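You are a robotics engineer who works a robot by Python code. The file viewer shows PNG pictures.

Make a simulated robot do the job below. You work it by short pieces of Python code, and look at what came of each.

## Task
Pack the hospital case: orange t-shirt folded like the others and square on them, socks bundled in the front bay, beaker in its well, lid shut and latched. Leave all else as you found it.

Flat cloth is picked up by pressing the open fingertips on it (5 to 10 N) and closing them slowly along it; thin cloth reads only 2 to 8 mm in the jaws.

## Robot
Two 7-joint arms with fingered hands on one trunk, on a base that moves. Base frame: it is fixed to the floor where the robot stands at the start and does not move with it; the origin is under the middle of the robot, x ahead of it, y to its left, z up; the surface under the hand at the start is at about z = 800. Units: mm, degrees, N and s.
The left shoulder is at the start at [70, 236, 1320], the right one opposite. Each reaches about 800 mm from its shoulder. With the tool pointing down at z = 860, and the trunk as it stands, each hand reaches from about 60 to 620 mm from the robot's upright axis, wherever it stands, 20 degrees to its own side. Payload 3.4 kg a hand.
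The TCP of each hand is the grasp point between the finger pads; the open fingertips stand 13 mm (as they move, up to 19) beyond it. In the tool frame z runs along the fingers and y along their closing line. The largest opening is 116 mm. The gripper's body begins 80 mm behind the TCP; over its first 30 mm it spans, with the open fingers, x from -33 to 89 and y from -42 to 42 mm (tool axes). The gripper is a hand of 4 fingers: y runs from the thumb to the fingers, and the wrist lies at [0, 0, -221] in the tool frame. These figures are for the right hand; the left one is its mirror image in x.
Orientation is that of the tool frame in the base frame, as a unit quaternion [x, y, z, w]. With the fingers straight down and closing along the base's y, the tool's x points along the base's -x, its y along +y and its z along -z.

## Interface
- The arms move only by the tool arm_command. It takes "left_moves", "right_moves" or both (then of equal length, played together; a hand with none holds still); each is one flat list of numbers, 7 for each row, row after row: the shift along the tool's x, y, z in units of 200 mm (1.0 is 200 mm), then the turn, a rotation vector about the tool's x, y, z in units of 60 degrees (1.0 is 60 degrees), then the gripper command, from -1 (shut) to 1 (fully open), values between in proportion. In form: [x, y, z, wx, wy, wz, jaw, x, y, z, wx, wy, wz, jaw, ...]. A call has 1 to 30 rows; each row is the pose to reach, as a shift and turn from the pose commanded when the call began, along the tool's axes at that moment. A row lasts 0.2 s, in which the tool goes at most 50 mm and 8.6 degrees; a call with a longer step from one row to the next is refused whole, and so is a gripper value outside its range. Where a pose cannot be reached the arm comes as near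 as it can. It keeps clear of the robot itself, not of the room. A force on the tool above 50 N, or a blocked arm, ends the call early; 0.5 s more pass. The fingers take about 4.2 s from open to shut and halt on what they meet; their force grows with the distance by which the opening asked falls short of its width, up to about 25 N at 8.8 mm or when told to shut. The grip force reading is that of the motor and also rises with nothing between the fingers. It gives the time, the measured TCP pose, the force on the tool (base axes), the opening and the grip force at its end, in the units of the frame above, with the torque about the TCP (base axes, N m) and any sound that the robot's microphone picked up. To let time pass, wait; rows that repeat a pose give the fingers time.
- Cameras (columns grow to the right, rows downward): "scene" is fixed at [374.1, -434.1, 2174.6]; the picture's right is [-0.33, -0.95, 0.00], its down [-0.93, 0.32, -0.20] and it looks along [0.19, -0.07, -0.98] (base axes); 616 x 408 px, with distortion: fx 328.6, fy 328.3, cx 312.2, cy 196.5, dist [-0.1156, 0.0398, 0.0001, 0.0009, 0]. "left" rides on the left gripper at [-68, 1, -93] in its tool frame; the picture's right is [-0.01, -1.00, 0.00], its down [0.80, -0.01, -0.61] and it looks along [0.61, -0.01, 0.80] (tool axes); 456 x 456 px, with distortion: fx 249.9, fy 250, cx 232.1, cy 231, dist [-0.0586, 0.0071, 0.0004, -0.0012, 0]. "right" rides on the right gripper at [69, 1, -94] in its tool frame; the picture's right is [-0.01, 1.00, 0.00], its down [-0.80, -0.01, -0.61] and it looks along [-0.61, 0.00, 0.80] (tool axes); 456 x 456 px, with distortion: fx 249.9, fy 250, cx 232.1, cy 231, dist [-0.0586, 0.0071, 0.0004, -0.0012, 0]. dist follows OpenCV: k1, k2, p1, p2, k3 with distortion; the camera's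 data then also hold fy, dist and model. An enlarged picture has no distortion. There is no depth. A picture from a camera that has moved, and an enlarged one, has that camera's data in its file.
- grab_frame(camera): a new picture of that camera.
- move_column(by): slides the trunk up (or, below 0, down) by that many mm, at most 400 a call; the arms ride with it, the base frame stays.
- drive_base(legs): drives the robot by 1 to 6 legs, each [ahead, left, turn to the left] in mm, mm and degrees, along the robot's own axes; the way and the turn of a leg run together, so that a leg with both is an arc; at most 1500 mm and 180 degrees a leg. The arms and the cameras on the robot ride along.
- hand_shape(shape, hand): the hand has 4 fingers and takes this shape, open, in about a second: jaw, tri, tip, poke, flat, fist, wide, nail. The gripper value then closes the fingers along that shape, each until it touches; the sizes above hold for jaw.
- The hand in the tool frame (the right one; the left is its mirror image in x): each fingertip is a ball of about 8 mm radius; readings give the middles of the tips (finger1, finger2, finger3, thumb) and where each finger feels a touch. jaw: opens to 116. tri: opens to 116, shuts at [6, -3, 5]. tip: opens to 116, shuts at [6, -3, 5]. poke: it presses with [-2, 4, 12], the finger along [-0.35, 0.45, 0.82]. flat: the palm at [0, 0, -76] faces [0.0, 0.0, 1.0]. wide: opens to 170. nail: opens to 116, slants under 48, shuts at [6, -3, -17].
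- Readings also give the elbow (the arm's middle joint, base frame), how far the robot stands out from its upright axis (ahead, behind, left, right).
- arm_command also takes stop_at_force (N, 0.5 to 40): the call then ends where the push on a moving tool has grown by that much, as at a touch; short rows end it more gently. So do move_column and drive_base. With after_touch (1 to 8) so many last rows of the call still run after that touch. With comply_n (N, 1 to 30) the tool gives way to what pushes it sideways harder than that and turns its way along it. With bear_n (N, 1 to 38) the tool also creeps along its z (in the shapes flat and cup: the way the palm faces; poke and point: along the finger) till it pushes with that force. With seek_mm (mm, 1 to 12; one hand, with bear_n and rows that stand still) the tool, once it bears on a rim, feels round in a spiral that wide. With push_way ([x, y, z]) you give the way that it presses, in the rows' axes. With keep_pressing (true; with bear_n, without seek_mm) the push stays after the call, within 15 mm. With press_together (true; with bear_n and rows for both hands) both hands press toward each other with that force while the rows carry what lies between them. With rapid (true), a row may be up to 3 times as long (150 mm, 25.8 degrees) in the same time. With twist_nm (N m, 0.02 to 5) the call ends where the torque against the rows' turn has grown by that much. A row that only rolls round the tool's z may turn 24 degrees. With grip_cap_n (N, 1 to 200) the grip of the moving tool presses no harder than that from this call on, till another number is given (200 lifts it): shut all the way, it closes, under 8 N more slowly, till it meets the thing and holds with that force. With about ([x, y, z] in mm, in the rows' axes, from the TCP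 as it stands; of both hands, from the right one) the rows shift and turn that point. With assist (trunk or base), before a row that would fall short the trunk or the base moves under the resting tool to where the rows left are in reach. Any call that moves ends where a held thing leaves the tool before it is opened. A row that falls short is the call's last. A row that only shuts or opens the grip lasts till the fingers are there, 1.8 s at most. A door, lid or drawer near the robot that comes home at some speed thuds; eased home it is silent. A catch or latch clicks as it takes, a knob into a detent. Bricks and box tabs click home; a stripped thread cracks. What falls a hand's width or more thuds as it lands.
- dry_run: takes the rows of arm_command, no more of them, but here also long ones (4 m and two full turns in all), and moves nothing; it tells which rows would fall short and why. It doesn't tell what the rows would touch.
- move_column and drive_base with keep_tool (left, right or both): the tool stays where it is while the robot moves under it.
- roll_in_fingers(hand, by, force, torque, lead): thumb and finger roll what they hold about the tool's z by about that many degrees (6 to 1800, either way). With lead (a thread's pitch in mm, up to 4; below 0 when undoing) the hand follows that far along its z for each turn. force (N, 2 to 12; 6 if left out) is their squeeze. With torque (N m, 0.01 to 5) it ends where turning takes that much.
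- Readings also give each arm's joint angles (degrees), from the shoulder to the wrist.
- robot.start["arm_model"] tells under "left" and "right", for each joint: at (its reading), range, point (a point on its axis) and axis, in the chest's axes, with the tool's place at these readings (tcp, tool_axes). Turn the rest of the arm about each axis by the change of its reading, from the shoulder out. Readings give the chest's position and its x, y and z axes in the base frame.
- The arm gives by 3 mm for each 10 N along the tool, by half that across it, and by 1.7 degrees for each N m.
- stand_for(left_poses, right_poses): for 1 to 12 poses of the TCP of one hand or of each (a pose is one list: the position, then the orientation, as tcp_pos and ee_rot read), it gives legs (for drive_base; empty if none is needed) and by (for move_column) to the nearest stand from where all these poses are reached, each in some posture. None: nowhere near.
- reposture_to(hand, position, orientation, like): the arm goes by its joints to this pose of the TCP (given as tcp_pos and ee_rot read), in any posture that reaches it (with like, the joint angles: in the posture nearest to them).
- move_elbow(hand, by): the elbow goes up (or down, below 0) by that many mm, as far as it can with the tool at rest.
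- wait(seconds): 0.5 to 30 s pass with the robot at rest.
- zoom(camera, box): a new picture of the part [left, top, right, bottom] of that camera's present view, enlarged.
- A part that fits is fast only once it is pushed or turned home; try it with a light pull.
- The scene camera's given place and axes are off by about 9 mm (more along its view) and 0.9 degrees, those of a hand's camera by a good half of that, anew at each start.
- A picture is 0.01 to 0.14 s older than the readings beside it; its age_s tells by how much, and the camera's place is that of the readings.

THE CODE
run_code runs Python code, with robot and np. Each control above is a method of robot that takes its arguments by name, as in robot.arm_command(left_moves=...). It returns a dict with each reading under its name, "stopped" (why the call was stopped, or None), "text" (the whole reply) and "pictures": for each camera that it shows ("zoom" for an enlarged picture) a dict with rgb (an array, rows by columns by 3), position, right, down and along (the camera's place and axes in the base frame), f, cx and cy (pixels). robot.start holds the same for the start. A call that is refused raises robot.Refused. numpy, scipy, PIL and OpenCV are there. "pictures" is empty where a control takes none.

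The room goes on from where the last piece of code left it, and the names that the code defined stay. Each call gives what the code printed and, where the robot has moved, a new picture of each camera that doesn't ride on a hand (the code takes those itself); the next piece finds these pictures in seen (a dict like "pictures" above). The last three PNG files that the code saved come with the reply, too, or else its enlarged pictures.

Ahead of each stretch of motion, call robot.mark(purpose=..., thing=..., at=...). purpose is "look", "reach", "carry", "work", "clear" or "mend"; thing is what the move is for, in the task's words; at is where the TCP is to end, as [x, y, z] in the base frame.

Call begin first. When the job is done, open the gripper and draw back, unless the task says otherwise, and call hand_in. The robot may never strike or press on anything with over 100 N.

Request:
begin()

```text
The code runs in /workdir/runs/start0.
clock: 0.0
left_tcp_pos: [545.6, 5.4, 1001.7]
left_ee_rot: [-0.001, 1.0, 0.001, -0.001]
left_ft_force: [0.0, 0.0, 0.0]
left_ft_torque: [0.0, 0.0, 0.0]
left_width: 115.9
left_finger_force: 0.1
left_shape: jaw
left_fingertips: [[-18.8, 66.0, 4.5], [19.1, 66.4, 4.6], [19.7, -66.3, 5.8], [-18.7, -66.5, 5.0]]
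left_joint angles: [65.8, 2.2, -66.7, 57.4, -122.3, 94.1, -41.0]
left_elbow: [325.0, 220.0, 1218.0]
right_tcp_pos: [380.7, -338.9, 1040.8]
right_ee_rot: [0.0, 1.0, 0.0, 0.0]
right_ft_force: [0.0, 0.0, 0.0]
right_ft_torque: [0.0, 0.0, 0.0]
right_width: 115.9
right_finger_force: 0.1
right_shape: jaw
right_fingertips: [[20.1, 66.4, 5.1], [-19.6, 66.3, 4.7], [-18.3, -66.1, 5.2], [18.6, -66.5, 5.4]]
right_joint angles: [20.2, 77.1, -26.2, 122.6, -103.3, 91.9, 127.5]
right_elbow: [120.0, -500.0, 1260.0]
trunk travel left (down, up): [-827.0, 113.0]
robot x, y, heading: [0.5, 1.7, -0.4]
stands out: [640.0, 260.0, 300.0, 570.0]
chest position: [3.5, -1.9, 1320.1]
chest axes: [[1.0, 0.0, -0.0027], [0.0, 1.0, 0.0014], [0.0027, -0.0014, 1.0]]
at 0 s; pictures: scene
```

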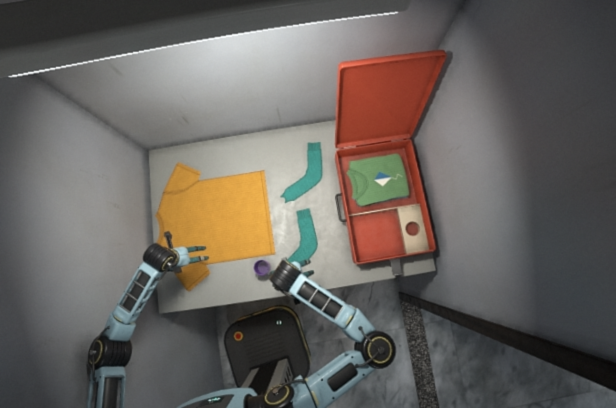

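```python
import numpy as np, cv2
from PIL import Image
print(robot.start.keys())
for k,v in robot.start.items():
    if k!='pictures': print(k, v if k!='text' else '')
p=robot.start['pictures']['scene']
print({k:v for k,v in p.items() if k!='rgb'})
z=robot.zoom(camera='scene',box=[140,130,330,320])
print({k:v for k,v in z['pictures']['zoom'].items() if k!='rgb'}, z['pictures']['zoom']['rgb'].shape)
z2=robot.zoom(camera='scene',box=[310,120,460,290])
z3=robot.zoom(camera='scene',box=[300,30,470,200])
```

```text
dict_keys(['stopped', 'text', 'clock', 'left_tcp_pos', 'left_ee_rot', 'left_ft_force', 'left_ft_torque', 'left_width', 'left_finger_force', 'left_shape', 'left_fingertips', 'left_joint angles', 'left_elbow', 'right_tcp_pos', 'right_ee_rot', 'right_ft_force', 'right_ft_torque', 'right_width', 'right_finger_force', 'right_shape', 'right_fingertips', 'right_joint angles', 'right_elbow', 'trunk travel left (down, up)', 'robot x, y, heading', 'stands out', 'chest position', 'chest axes', 'pictures', 'arm_model'])
stopped None
text 
clock 0.0
left_tcp_pos [545.6, 5.4, 1001.7]
left_ee_rot [-0.001, 1.0, 0.001, -0.001]
left_ft_force [0.0, 0.0, 0.0]
left_ft_torque [0.0, 0.0, 0.0]
left_width 115.9
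left_finger_force 0.1
left_shape jaw
left_fingertips [[-18.8, 66.0, 4.5], [19.1, 66.4, 4.6], [19.7, -66.3, 5.8], [-18.7, -66.5, 5.0]]
left_joint angles [65.8, 2.2, -66.7, 57.4, -122.3, 94.1, -41.0]
left_elbow [325.0, 220.0, 1218.0]
right_tcp_pos [380.7, -338.9, 1040.8]
right_ee_rot [0.0, 1.0, 0.0, 0.0]
right_ft_force [0.0, 0.0, 0.0]
right_ft_torque [0.0, 0.0, 0.0]
right_width 115.9
right_finger_force 0.1
right_shape jaw
right_fingertips [[20.1, 66.4, 5.1], [-19.6, 66.3, 4.7], [-18.3, -66.1, 5.2], [18.6, -66.5, 5.4]]
right_joint angles [20.2, 77.1, -26.2, 122.6, -103.3, 91.9, 127.5]
right_elbow [120.0, -500.0, 1260.0]
trunk travel left (down, up) [-827.0, 113.0]
robot x, y, heading [0.5, 1.7, -0.4]
stands out [640.0, 260.0, 300.0, 570.0]
chest position [3.5, -1.9, 1320.1]
chest axes [[1.0, 0.0, -0.0027], [0.0, 1.0, 0.0014], [0.0027, -0.0014, 1.0]]
arm_model {'left': {'at': [65.81, 2.16, -66.66, 57.38, -122.3, 94.06, -40.96], 'range': [[-66.0, 170.0], [-23.0, 147.0], [-147.0, 147.0], [2.0, 144.0], [-164.0, 164.0], [-115.0, 115.0], [-172.0, 172.0]], 'point': [[66.5, 171.1, 0.0], [66.5, 238.0, -0.1], [141.4, 241.0, -33.5], [321.6, 221.9, -101.4], [404.2, 163.9, -109.4], [539.3, 8.6, -94.0], [539.5, 8.5, -149.0]], 'axis': [[0.0, -1.0, 0.0014], [0.4073, 0.0013, 0.9133], [-0.9126, -0.0371, 0.4071], [-0.3603, -0.3971, -0.8441], [-0.6545, 0.7523, -0.0745], [0.7543, 0.6565, 0.0022], [-0.0041, 0.0014, 1.0]], 'slides': [False, False, False, False, False, False, False], 'tcp': [540.2, 8.3, -315.4], 'tool_axes': [[-1.0, -0.0012, -0.0041], [-0.0012, 1.0, -0.0014], [0.0041, -0.0014, -1.0]]}, 'right': {'at': [20.18, 77.06, -26.17, 122.6, -103.28, 91.88, 127.49], 'range': [[-66.0, 170.0], [-23.0, 147.0], [-147.0, 147.0], [2.0, 144.0], [-164.0, 164.0], [-115.0, 115.0], [-172.0, 172.0]], 'point':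 [[66.5, -167.3, 0.5], [66.5, -234.2, 0.6], [72.9, -314.2, -16.5], [116.2, -498.0, -59.1], [210.4, -460.9, -62.1], [374.0, -335.4, -54.8], [374.3, -335.5, -109.7]], 'axis': [[0.0, -1.0, 0.0014], [-0.9377, -0.0005, -0.3474], [0.0778, -0.9749, -0.2086], [0.1096, -0.1996, 0.9737], [0.7929, 0.6083, 0.0355], [-0.6086, 0.7935, -0.0047], [0.005, -0.0021, -1.0]], 'slides': [False, False, False, False, False, False, False], 'tcp': [375.1, -335.8, -276.2], 'tool_axes': [[-1.0, 0.0, -0.005], [0.0001, 1.0, -0.0021], [0.005, -0.0021, -1.0]]}}
{'position': array([ 374.1, -434.1, 2174.6]), 'right': array([-0.3269, -0.9451,  0.    ]), 'down': array([-0.9253,  0.3201, -0.2036]), 'along': array([ 0.1924, -0.0666, -0.979 ]), 'f': 328.6, 'cx': 312.2, 'cy': 196.5, 'fy': 328.3, 'dist': array([-1.156e-01,  3.980e-02,  1.000e-04,  9.000e-04,  0.000e+00]), 'model': 'radial', 'age_s': 0.082}
{'position': array([ 374.1, -434.1, 2174.6]), 'right': array([-0.3269, -0.9451,  0.    ]), 'down': array([-0.9253,  0.3201, -0.2036]), 'along': array([ 0.1924, -0.0666, -0.979 ]), 'f': 679.8, 'cx': 476.1, 'cy': 142.8, 'age_s': 0.082} (411, 616, 3)
at 0 s; pictures: 002_zoom.png, 003_zoom.png, 004_zoom.png
```

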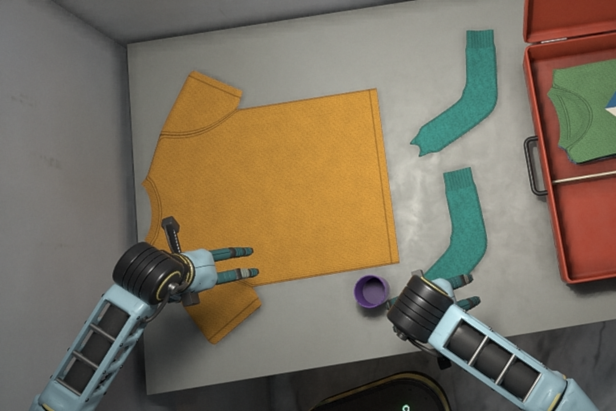

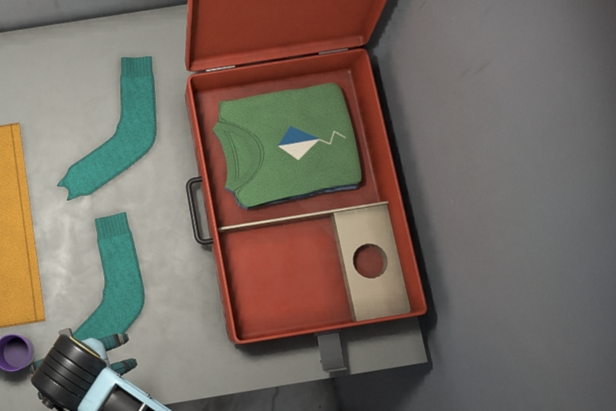

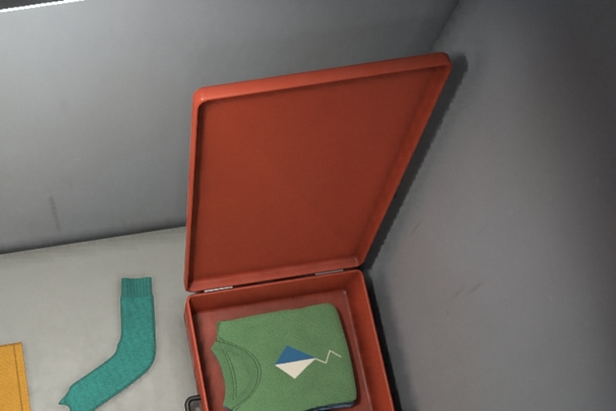

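```python
from scipy.spatial.transform import Rotation as Rot
def ray(p,uv):
    u,v=uv
    fx=p['f']; fy=p.get('fy',fx)
    if 'dist' in p and p['dist'] is not None:
        K=np.array([[fx,0,p['cx']],[0,fy,p['cy']],[0,0,1.]])
        xy=cv2.undistortPointsIter(np.array([[[u,v]]],float),K,np.array(p['dist']),None,None,(3,100,1e-9))[0,0]
    else: xy=np.array([(u-p['cx'])/fx,(v-p['cy'])/fy])
    d=np.array(p['right'])*xy[0]+np.array(p['down'])*xy[1]+np.array(p['along'])
    return np.array(p['position'],float),d/np.linalg.norm(d)
def onz(p,uv,z):
    o,d=ray(p,uv); return o+d*(z-o[2])/d[2]
def proj(p,P):
    P=np.atleast_2d(np.array(P,float))-np.array(p['position'])
    X=P@np.array(p['right']);Y=P@np.array(p['down']);Z=P@np.array(p['along'])
    x=X/Z;y=Y/Z
    if 'dist' in p and p['dist'] is not None:
        k1,k2,p1,p2,k3=p['dist'];r2=x*x+y*y
        s=1+k1*r2+k2*r2*r2+k3*r2**3
        x,y=x*s+2*p1*x*y+p2*(r2+2*x*x), y*s+p1*(r2+2*y*y)+2*p2*x*y
    out=np.stack([p['f']*x+p['cx'],p.get('fy',p['f'])*y+p['cy']],1)
    out[Z<=1]=-1e4
    return out
def tri(obs):
    A=np.zeros((3,3));b=np.zeros(3)
    for p,uv in obs:
        o,d=ray(p,uv);M=np.eye(3)-np.outer(d,d);A+=M;b+=M@o
    X=np.linalg.solve(A,b)
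    return X,[float(np.linalg.norm(np.cross(X-ray(p,uv)[0],ray(p,uv)[1]))) for p,uv in obs]
def ortho(p,xr,yr,z,s=1.0,grid=50,name=None):
    # up = +x, left = +y
    W=int((yr[1]-yr[0])*s);H=int((xr[1]-xr[0])*s)
    yy,xx=np.meshgrid(yr[1]-np.arange(W)/s, xr[1]-np.arange(H)/s)
    uv=proj(p,np.stack([xx.ravel(),yy.ravel(),np.full(xx.size,z)],1)).astype(np.float32)
    im=cv2.remap(np.ascontiguousarray(p['rgb']),uv[:,0].reshape(H,W),uv[:,1].reshape(H,W),cv2.INTER_CUBIC)
    if grid:
        ov=im.copy()
        for x in range(int(np.ceil(xr[0]/grid)*grid),int(xr[1])+1,grid):
            r=int(round((xr[1]-x)*s));cv2.line(ov,(0,r),(W,r),(255,255,255),1);cv2.putText(im,str(x),(2,r-2),0,0.38,(255,255,0),1);cv2.putText(ov,str(x),(2,r-2),0,0.38,(255,255,0),1)
        for y in range(int(np.ceil(yr[0]/grid)*grid),int(yr[1])+1,grid):
            c=int(round((yr[1]-y)*s));cv2.line(ov,(c,0),(c,H),(255,255,255),1);cv2.putText(im,str(y),(c+2,10),0,0.38,(255,255,0),1);cv2.putText(ov,str(y),(c+2,10),0,0.38,(255,255,0),1)
        im=cv2.addWeighted(im,0.72,ov,0.28,0)
    if name: Image.fromarray(im).save(name)
    return im
def save(p,name,s=1):
    im=p['rgb'] if isinstance(p,dict) else p
    if s!=1: im=cv2.resize(im,None,fx=s,fy=s,interpolation=cv2.INTER_CUBIC)
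    Image.fromarray(im).save(name)
def Z(box,cam='scene'):
    return robot.zoom(camera=cam,box=box)['pictures']['zoom']
def G(cam):
    return robot.grab_frame(camera=cam)['pictures'][cam]
S0=Z([135,110,450,320])
ortho(S0,(150,1100),(-1200,250),800,0.9,name='o.png')
L0=G('left');R0=G('right')
save(L0,'l.png',2);save(R0,'r.png',2)
```

```text
at 0 s; pictures: o.png, l.png, r.png
```

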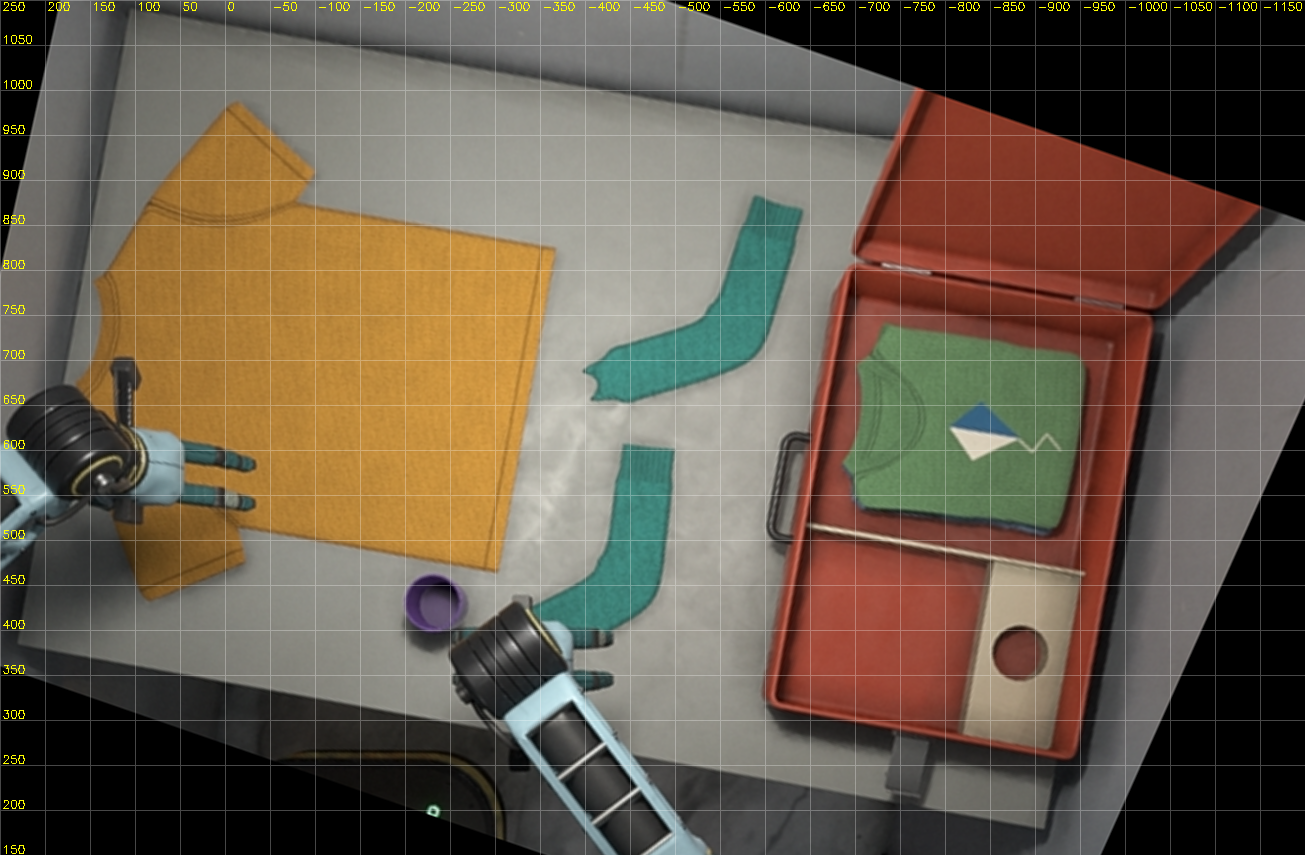

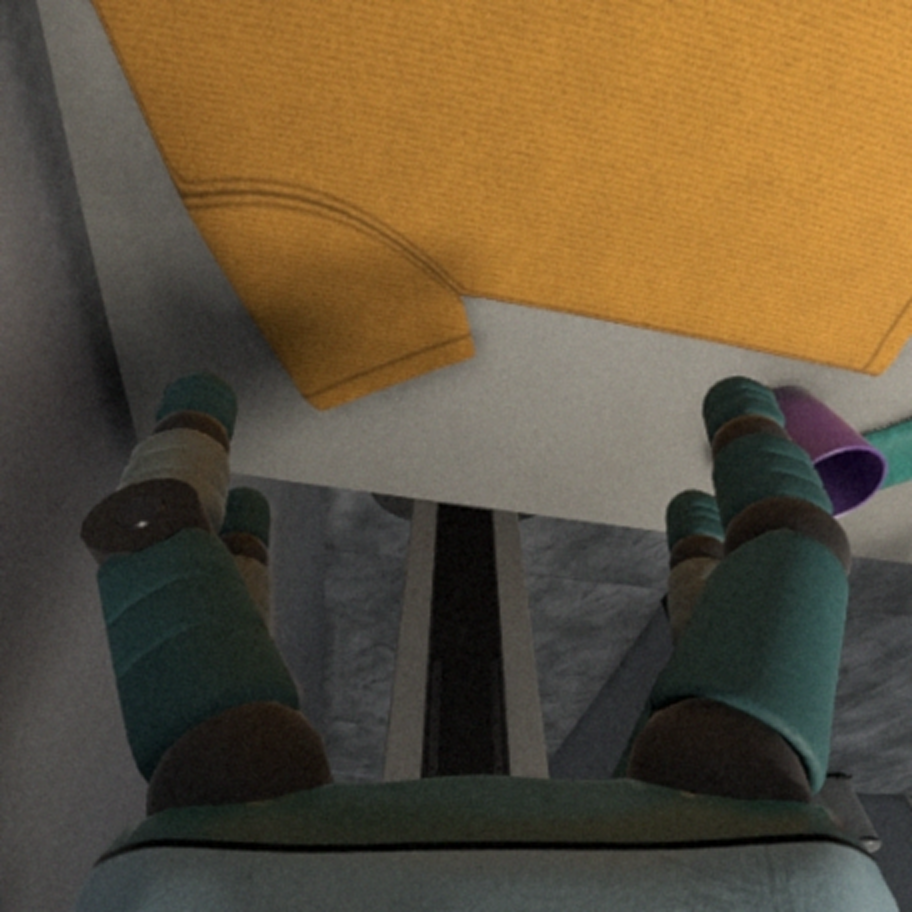

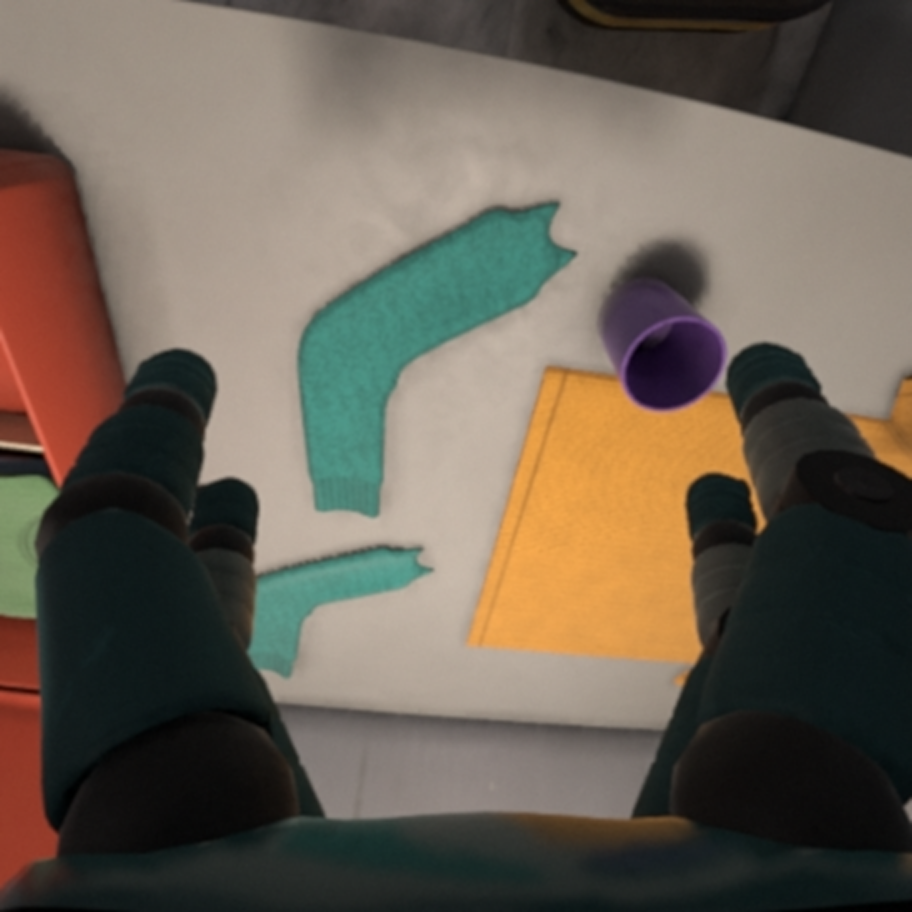

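```python
a=Z([340,145,420,215]);save(a,'a.png',2)
b=Z([145,150,245,260]);save(b,'b.png',2)
c=Z([365,230,445,290]);save(c,'c.png',2)
```

```text
at 0 s; pictures: a.png, b.png, c.png
```

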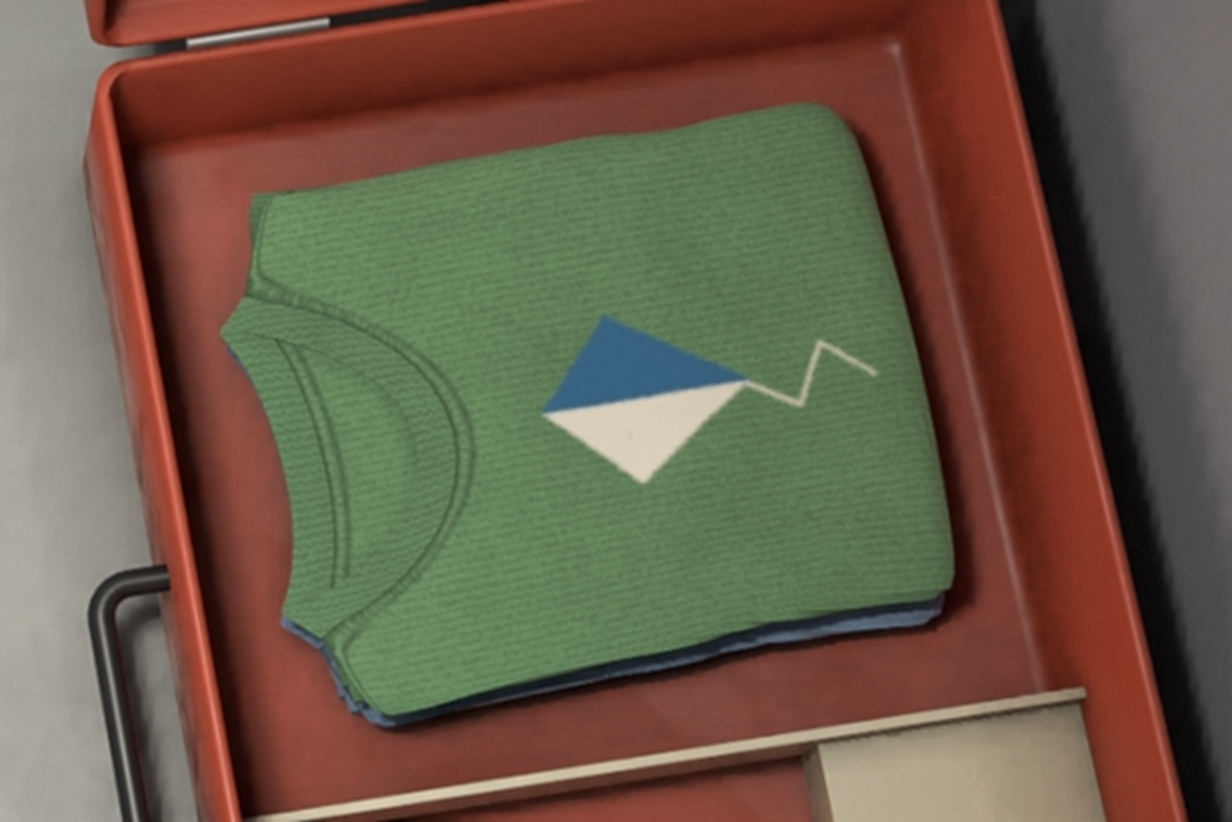

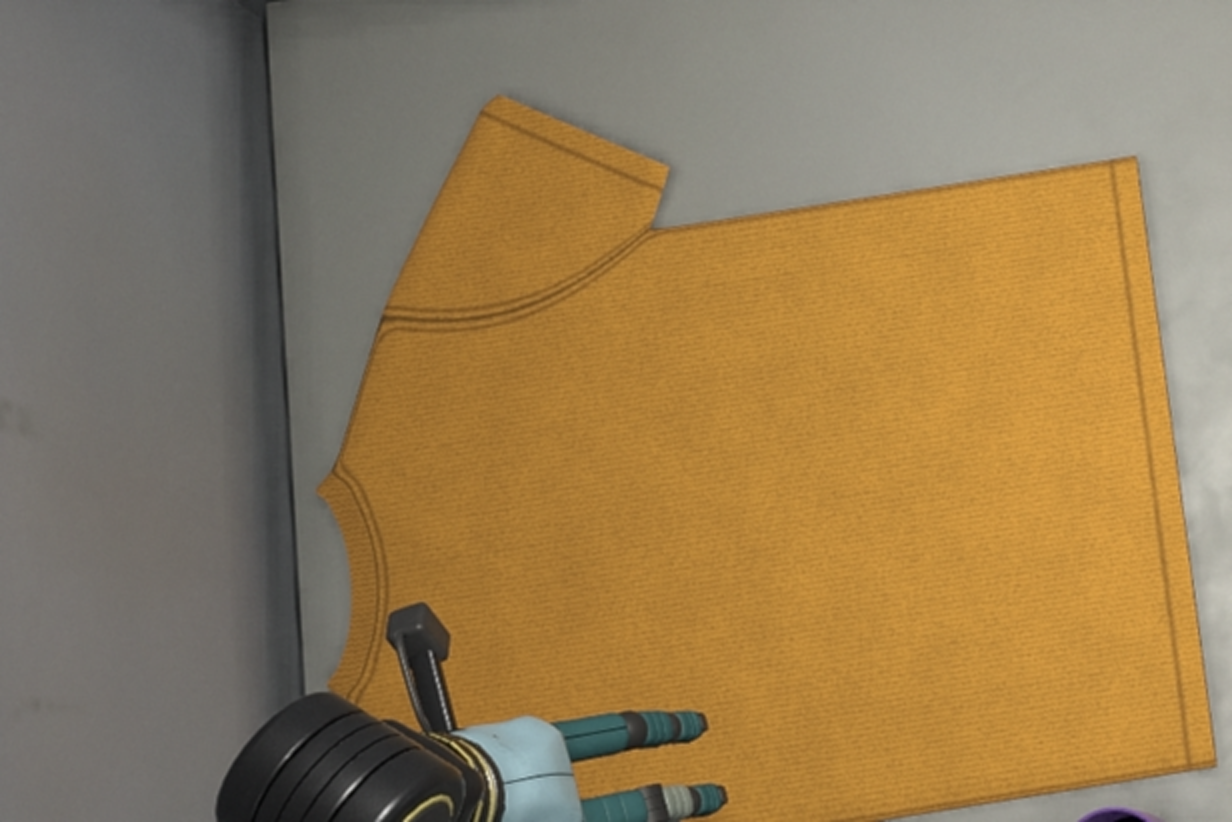

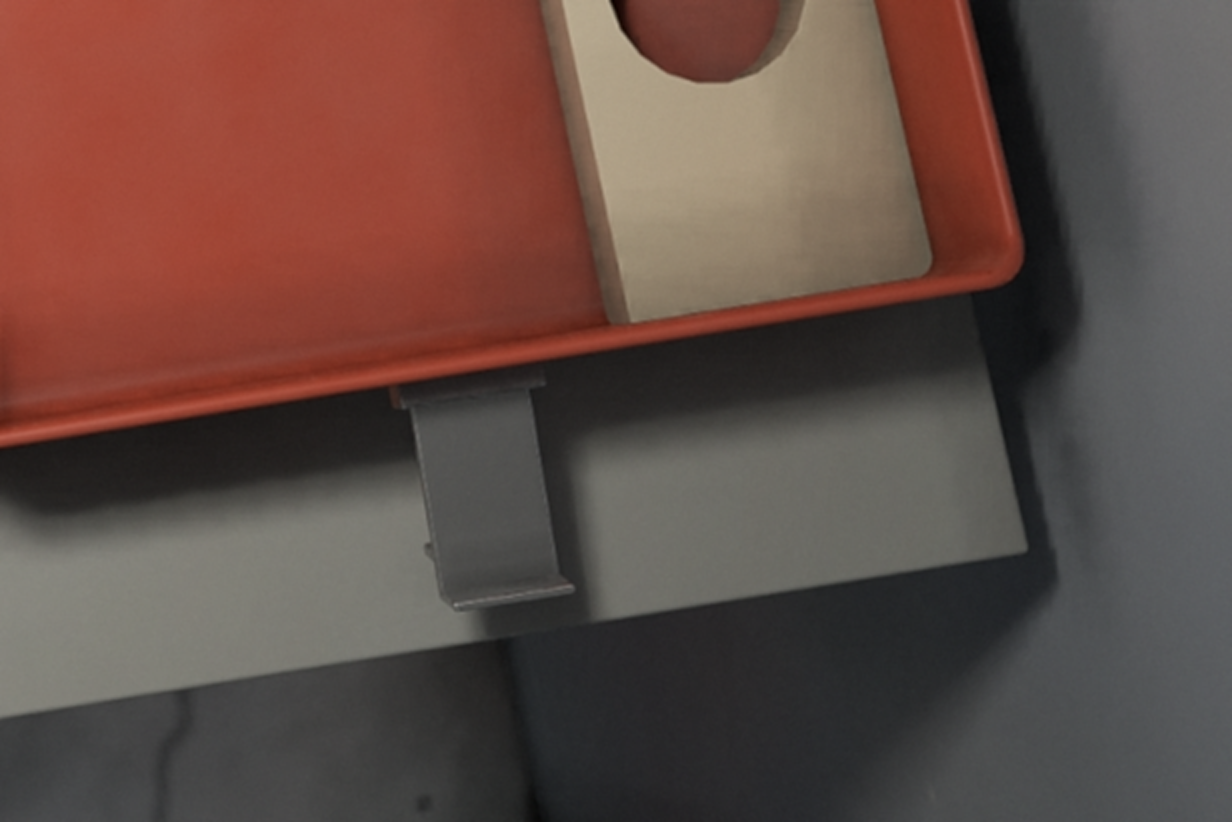

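```python
a=Z([0,0,616,408]);save(a,'a.png',2)
b=Z([60,250,330,408]);save(b,'b.png',2)
c=Z([280,240,540,408]);save(c,'c.png',2)
print(tri([(L0,(878/2,374/2)),(R0,(547/2,368/2))]))
print(onz(L0,(878/2,374/2),800),onz(R0,(547/2,368/2),800))
```

```text
(array([ 473.226862  , -275.8431909 ,  805.67154219]), [5.443607402009913, 5.443607402009635])
[ 467.13224158 -276.48323626  800.        ] [ 480.73154449 -278.06617661  800.        ]
at 0 s; pictures: a.png, b.png, c.png
```

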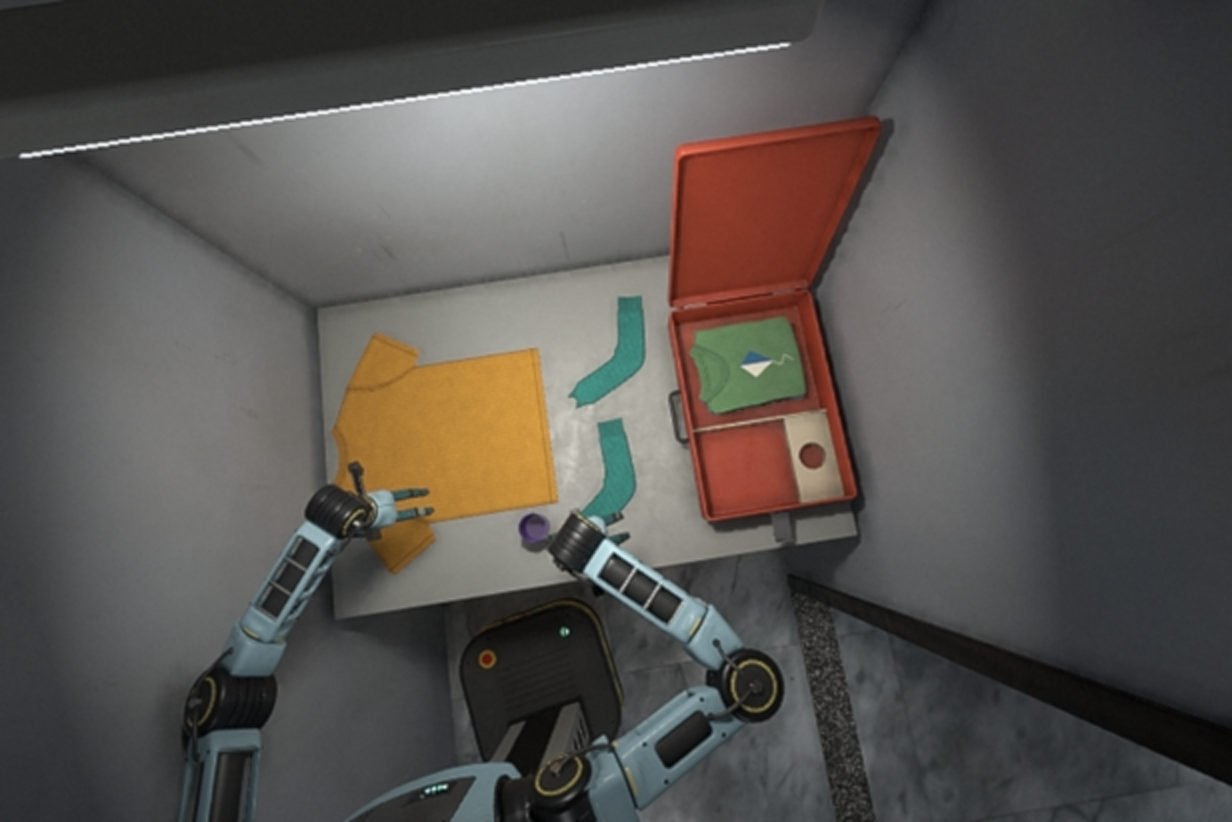

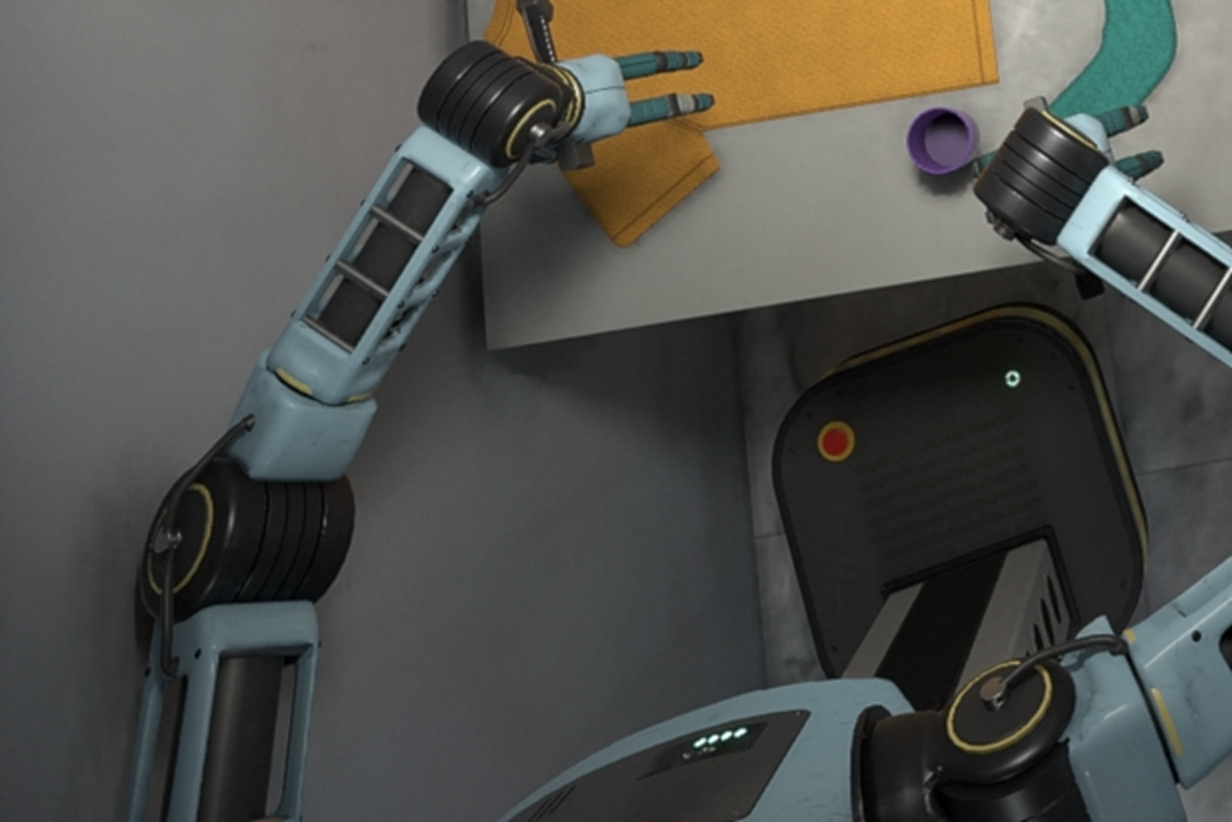

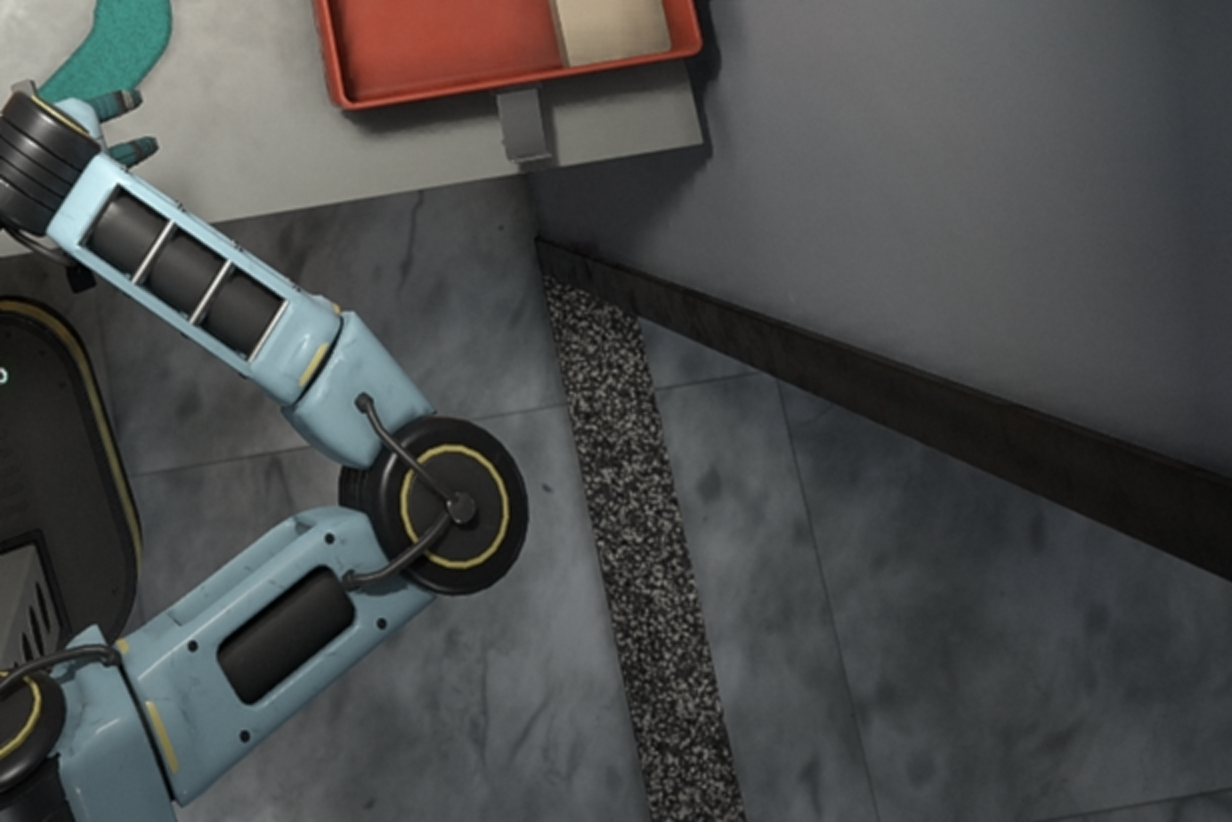

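```python
SA=Z([150,150,330,300]);save(SA,'a.png',2)
SB=Z([320,125,450,285]);save(SB,'b.png',2)
SC=Z([320,40,460,160]);save(SC,'c.png',2)
for p in (SA,SB,SC,L0,R0): print({k:v for k,v in p.items() if k!='rgb'})
```

```text
{'position': array([ 374.1, -434.1, 2174.6]), 'right': array([-0.3269, -0.9451,  0.    ]), 'down': array([-0.9253,  0.3201, -0.2036]), 'along': array([ 0.1924, -0.0666, -0.979 ]), 'f': 866.7, 'cx': 506.7, 'cy': 126.5, 'age_s': 0.082}
{'position': array([ 374.1, -434.1, 2174.6]), 'right': array([-0.3269, -0.9451,  0.    ]), 'down': array([-0.9253,  0.3201, -0.2036]), 'along': array([ 0.1924, -0.0666, -0.979 ]), 'f': 821.4, 'cx': 121.3, 'cy': 183.2, 'age_s': 0.082}
{'position': array([ 374.1, -434.1, 2174.6]), 'right': array([-0.3269, -0.9451,  0.    ]), 'down': array([-0.9253,  0.3201, -0.2036]), 'along': array([ 0.1924, -0.0666, -0.979 ]), 'f': 1058.8, 'cx': 46.3, 'cy': 528.4, 'age_s': 0.082}
{'position': array([ 614.2,    6.6, 1095.3]), 'right': array([ 0.0098, -0.9999, -0.0012]), 'down': array([-0.7947, -0.0086,  0.6071]), 'along': array([-0.6071, -0.0049, -0.7947]), 'f': 249.9, 'cx': 232.1, 'cy': 231.0, 'fy': 250.0, 'dist': array([-0.0586,  0.0071,  0.0004, -0.0012,  0.    ]), 'model': 'radial', 'age_s': 0.034}
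{'position': array([ 311.5, -338.1, 1135.5]), 'right': array([9.2e-03, 1.0e+00, 5.0e-04]), 'down': array([ 0.7946, -0.0076,  0.6071]), 'along': array([ 0.6071, -0.0052, -0.7946]), 'f': 249.9, 'cx': 232.1, 'cy': 231.0, 'fy': 250.0, 'dist': array([-0.0586,  0.0071,  0.0004, -0.0012,  0.    ]), 'model': 'radial', 'age_s': 0.041}
at 0 s; pictures: a.png, b.png, c.png
```

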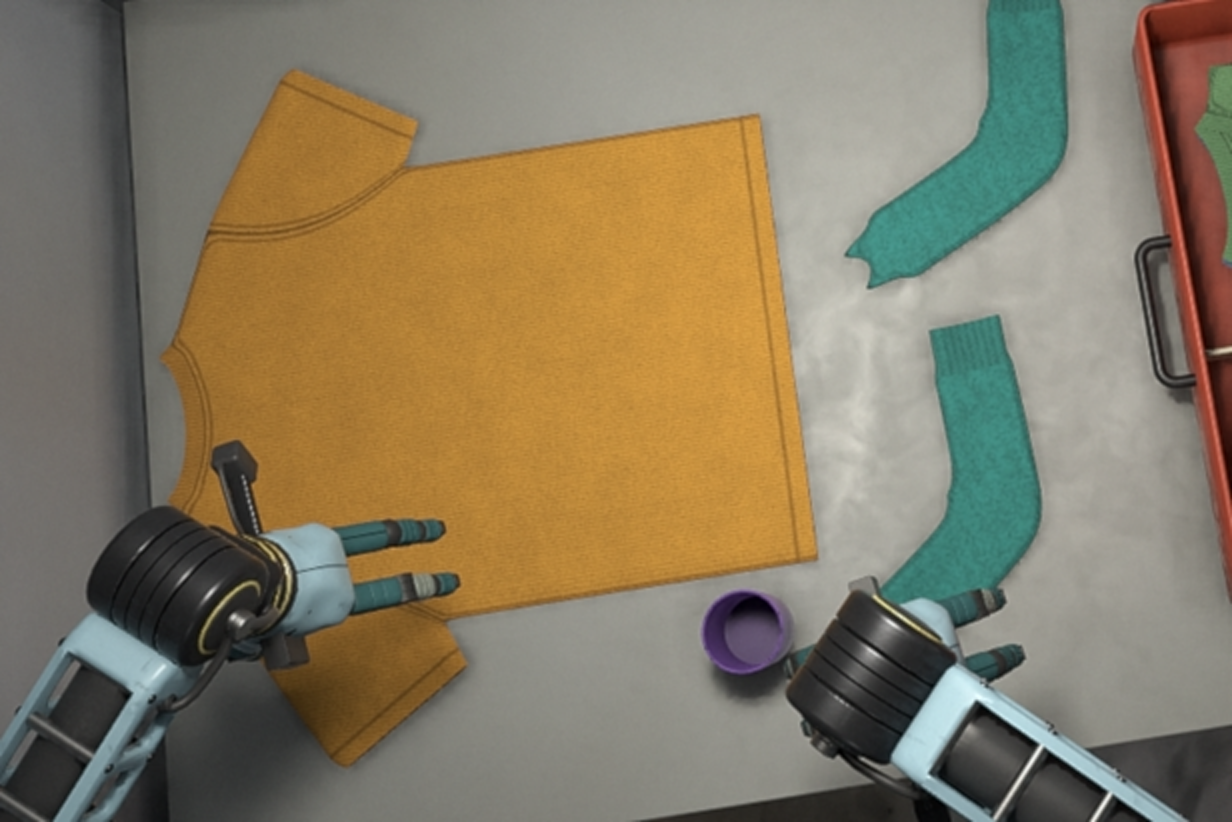

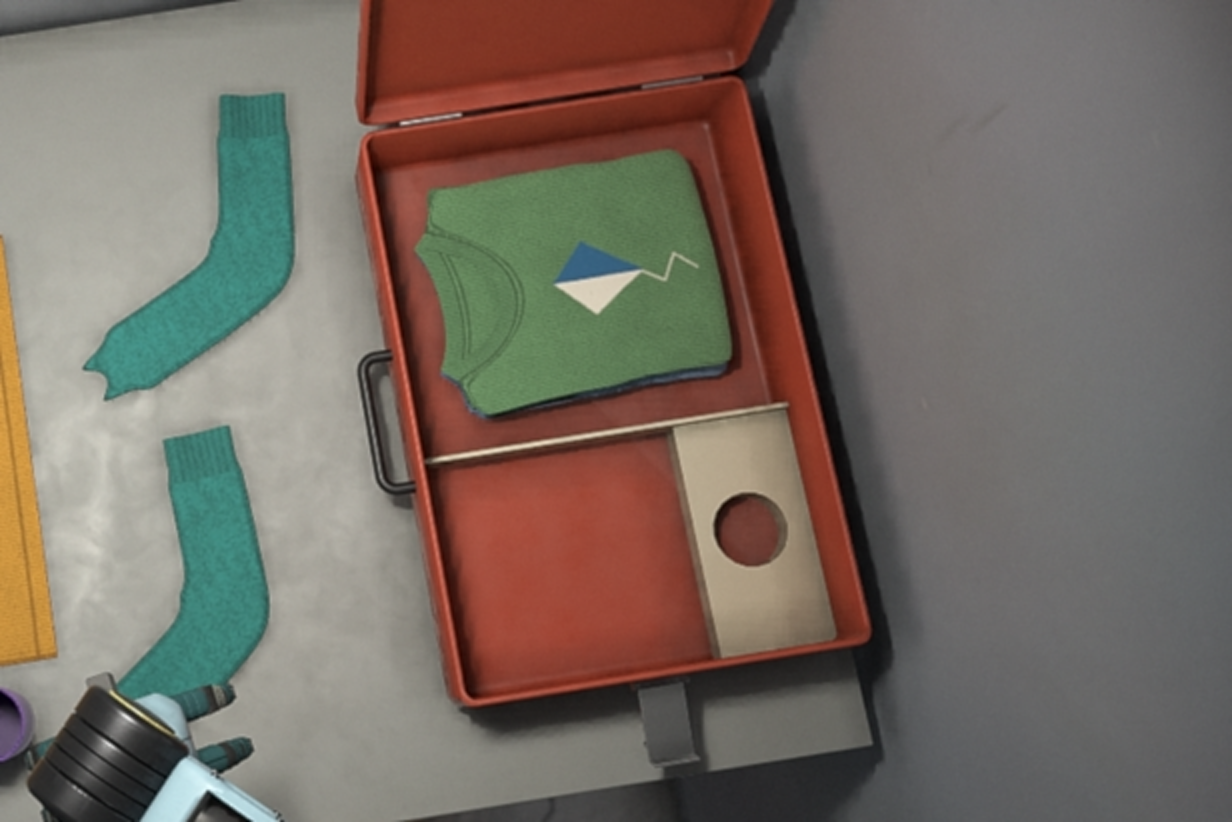

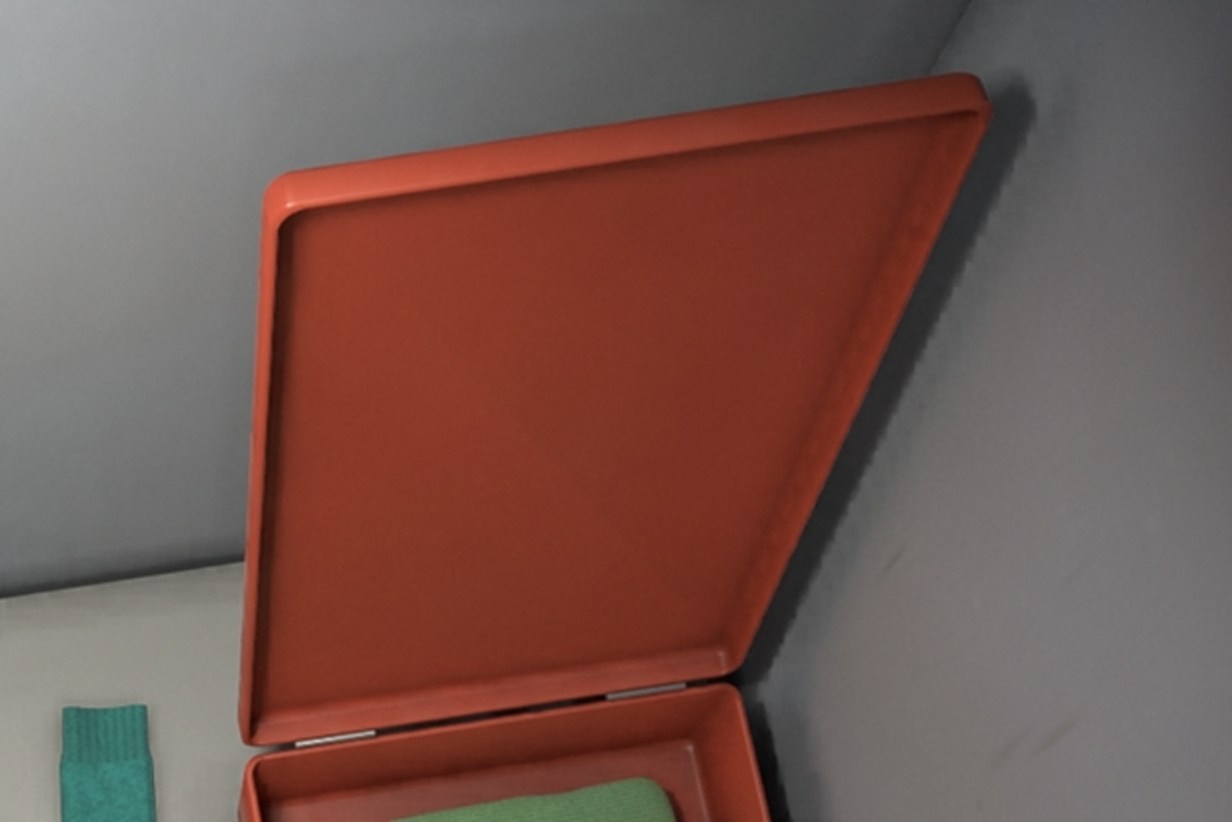

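```python
from scipy.optimize import least_squares
def h(uv,s=2): return (np.array(uv,float)+0.5)/s-0.5
def corr(p,c):
    # c: rotvec(deg, camera axes), shift (camera axes)
    M=np.stack([p['right'],p['down'],p['along']],1).astype(float)
    U,_,Vt=np.linalg.svd(M);M=U@Vt
    M2=M@Rot.from_rotvec(np.radians(c[:3])).as_matrix()
    q=dict(p);q['right'],q['down'],q['along']=M2.T;q['position']=np.array(p['position'])+M@np.array(c[3:6]);return q
st=robot.start
def tipsW(r,hand):
    return np.array(r[hand+'_tcp_pos'])+Rot.from_quat(r[hand+'_ee_rot']).apply(np.array(r[hand+'_fingertips']))
tl=tipsW(st,'left');tr=tipsW(st,'right');print(tl,tr)
# features: list of (zmode, [(cam,pic,uv)])
feats=[('t',[('s',SA,h((345,768))),('l',L0,h((322,409)))]),
('t',[('s',SA,h((467,664))),('l',L0,h((474,356)))]),
('t',[('s',SA,h((446,620))),('l',L0,h((463,294)))]),
('t',[('s',SA,h((817,560))),('l',L0,h((878,374))),('r',R0,h((547,368)))]),
('t',[('s',SA,h((759,114))),('r',R0,h((469,645)))]),
('t',[('s',SA,h((930,331))),('r',R0,h((378,517)))]),
('t',[('s',SA,h((999,315))),('r',R0,h((316,509)))]),
('t',[('s',SA,h((845,255))),('r',R0,h((433,570)))]),
('t',[('s',SA,h((868,289))),('r',R0,h((422,547)))]),
('t',[('s',SB,h((220,96))),('r',R0,h((290,678)))]),
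('f',[('s',SA,h((746,632))),('r',R0,h((672,363)))]),
]
known=[('l',L0,h((197,411)),tl[0],2),('l',L0,h((741,413)),tl[3],2),('l',L0,h((244,514)),tl[1],2),('l',L0,h((695,516)),tl[2],2),
('r',R0,h((172,388)),tr[3],2),('r',R0,h((768,383)),tr[0],2),('r',R0,h((226,508)),tr[2],2),('r',R0,h((719,504)),tr[1],2),
('s',SA,h((436,530)),tl[3],1.5),('s',SA,h((450,583)),tl[2],1.5),('s',SA,h((1015,655)),tr[3],1.5),('s',SA,h((995,598)),tr[2],2)]
for c,p,uv,P,s in known: print(c,uv,proj(p,P))
def BA(feats,known,zt0=800,zs=4):
    X0=[]
    for m,obs in feats:
        X0.append(onz(obs[-1][1],obs[-1][2],800) if m=='t' else tri([(p,uv) for c,p,uv in obs])[0])
    def res(x):
        C={'s':x[0:6],'l':x[6:12],'r':x[12:18]};zt=x[18];X=x[19:].reshape(-1,3)
        r=[x[0:3]/0.6,x[3:6]/np.array([6,6,10]),x[6:9]/0.4,x[9:12]/3,x[12:15]/0.4,x[15:18]/3,[(zt-zt0)/zs]]
        for (m,obs),P in zip(feats,X):
            if m=='t': r.append([(P[2]-zt-2)/1.0])
            for c,p,uv in obs: r.append((proj(corr(p,C[c]),P)[0]-uv)/0.8)
        for c,p,uv,P,s in known: r.append((proj(corr(p,C[c]),P)[0]-uv)/s)
        return np.concatenate(r)
    s=least_squares(res,np.concatenate([np.zeros(18),[zt0],np.ravel(X0)]),loss='soft_l1')
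    return s
sol=BA(feats,known)
np.set_printoptions(precision=2,suppress=True,linewidth=150)
x=sol.x;print(x[:6],x[6:12],x[12:18],x[18]);print(x[19:].reshape(-1,3));print(sol.fun[19:])
```

```text
[[564.25904822  71.44636446 997.29458732]
 [526.35820043  71.77068709 997.27111249]
 [526.02093424 -60.92758572 995.80665148]
 [564.42278183 -61.05230674 996.52952491]] [[ 360.6 -272.5 1035.7]
 [ 400.3 -272.6 1036.1]
 [ 399.  -405.  1035.6]
 [ 362.1 -405.4 1035.4]]
l [ 98.25 205.25] [[ 84.10887089 184.8345634 ]]
l [370.25 206.25] [[382.35405199 186.71284243]]
l [121.75 256.75] [[107.9015762 249.3650263]]
l [347.25 257.75] [[355.57150026 250.00577545]]
r [ 85.75 193.75] [[ 84.02840626 186.6649881 ]]
r [383.75 191.25] [[379.91596494 181.54757966]]
r [112.75 253.75] [[109.23231447 248.45769063]]
r [359.25 251.75] [[355.00206246 249.06542037]]
s [217.75 264.75] [[198.14972311 262.75095103]]
s [224.75 291.25] [[205.67213964 290.26286187]]
s [507.25 327.25] [[488.6011911  323.25786363]]
s [497.25 298.75] [[479.06767075 295.64470615]]
[  0.23  -0.51  -0.29 -14.79   0.15  -0.34] [ -0.07  -0.19   0.04  -0.58  -6.58 -12.35] [ 0.03  0.24  0.26 -2.26 -2.81  0.54] 798.6226053298727
[[ 442.39  108.68  800.47]
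 [ 485.65    1.14  800.96]
 [ 524.93    8.38  800.46]
 [ 476.52 -279.18  800.56]
 [ 837.24 -341.07  800.3 ]
 [ 620.62 -419.65  801.03]
 [ 614.33 -475.79  800.62]
 [ 700.86 -373.64  800.41]
 [ 667.95 -382.75  800.34]
 [ 897.69 -563.28  801.04]
 [ 437.22 -221.31  874.69]]
[-0.15  0.77 -0.56 -0.98  0.57  0.34  0.17  1.12  0.08 -0.98 -0.16 -0.33 -0.21  0.19  0.22 -0.06 -0.17 -0.51  0.17  0.17  0.16 -0.45 -0.32 -0.51
  0.53 -1.41  1.17  0.4   0.06 -0.77  0.29 -2.01 -0.01 -0.09 -0.   -0.09 -0.02 -0.21  0.31  0.25  0.27  0.71 -0.28  0.32  0.39  0.23  1.07  0.42
  0.32 -0.39  0.72 -1.8  -0.38  0.5  -0.42  0.19  1.25 -1.29 -0.15 -1.2  -0.7   1.09 -0.01  0.74  0.44 -0.22  0.13 -2.02 -0.5   0.36 -0.43  1.05
 -0.48 -0.35 -0.24  0.32 -0.25 -0.37  0.08  0.12]
at 0 s; pictures: none, as the robot has not moved
```

```python
def BA(feats,known,zt0=800,zs=4):
    X0=[]
    for m,obs in feats:
        X0.append(onz(obs[-1][1],obs[-1][2],800) if m=='t' else tri([(p,uv) for c,p,uv in obs])[0])
    def res(x):
        C={'s':x[0:6],'l':x[6:12],'r':x[12:18]};zt=x[18];X=x[19:].reshape(-1,3)
        r=[x[0:3]/0.7,x[3:6]/np.array([8,8,14]),x[6:9]/0.45,x[9:12]/np.array([4,4,8]),x[12:15]/0.45,x[15:18]/np.array([4,4,8]),[(zt-zt0)/zs]]
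        for (m,obs),P in zip(feats,X):
            if m=='t': r.append([(P[2]-zt-2)/1.0])
            for c,p,uv in obs: r.append((proj(corr(p,C[c]),P)[0]-uv)/0.8)
        for c,p,uv,P,s in known: r.append((proj(corr(p,C[c]),P)[0]-uv)/s)
        return np.concatenate(r)
    return least_squares(res,np.concatenate([np.zeros(18),[zt0],np.ravel(X0)]))
sol=BA(feats,known);x=sol.x;print(x[:6],x[6:12],x[12:18],x[18])
CAL={'scene':x[:6],'left':x[6:12],'right':x[12:18]}
def Z(box,cam='scene'):
    p=robot.zoom(camera=cam,box=box)['pictures']['zoom'];q=corr(p,CAL[cam]);q['raw']=p;return q
def G(cam):
    p=robot.grab_frame(camera=cam)['pictures'][cam];q=corr(p,CAL[cam]);q['raw']=p;return q
A=Z([0,0,616,408])
cs=[onz(A,h(uv),800) for uv in [(335,619),(858,536),(318,309)]]
print(cs)
d=cs[0]-cs[1];print(np.degrees(np.arctan2(d[0],d[1])),np.linalg.norm(d));d=cs[2]-cs[0];print(np.degrees(np.arctan2(-d[1],d[0])),np.linalg.norm(d))
print('floor',[onz(A,h(uv),0) for uv in [(443,605),(455,760),(788,575),(835,820),(775,550)]])
```

```text
[  0.26  -0.62  -0.34 -12.85   0.78   0.58] [ -0.12  -0.26   0.02  -0.29  -6.79 -12.52] [ 0.01  0.34  0.29 -2.58 -3.06  0.54] 798.7004596073973
[array([393.54, 255.22, 800.  ]), array([ 194.14, -887.2 ,  800.  ]), array([1103.33,  135.57,  800.  ])]
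9.901052612129854 1159.690704310335
9.568335467040983 719.7963916585967
floor [array([328.65, 284.62,   0.  ]), array([-152.39,  372.58,    0.  ]), array([  43.  , -877.23,    0.  ]), array([-706.41, -738.85,    0.  ]), array([ 135.55, -865.53,    0.  ])]
at 0 s; pictures: 017_zoom.png
```

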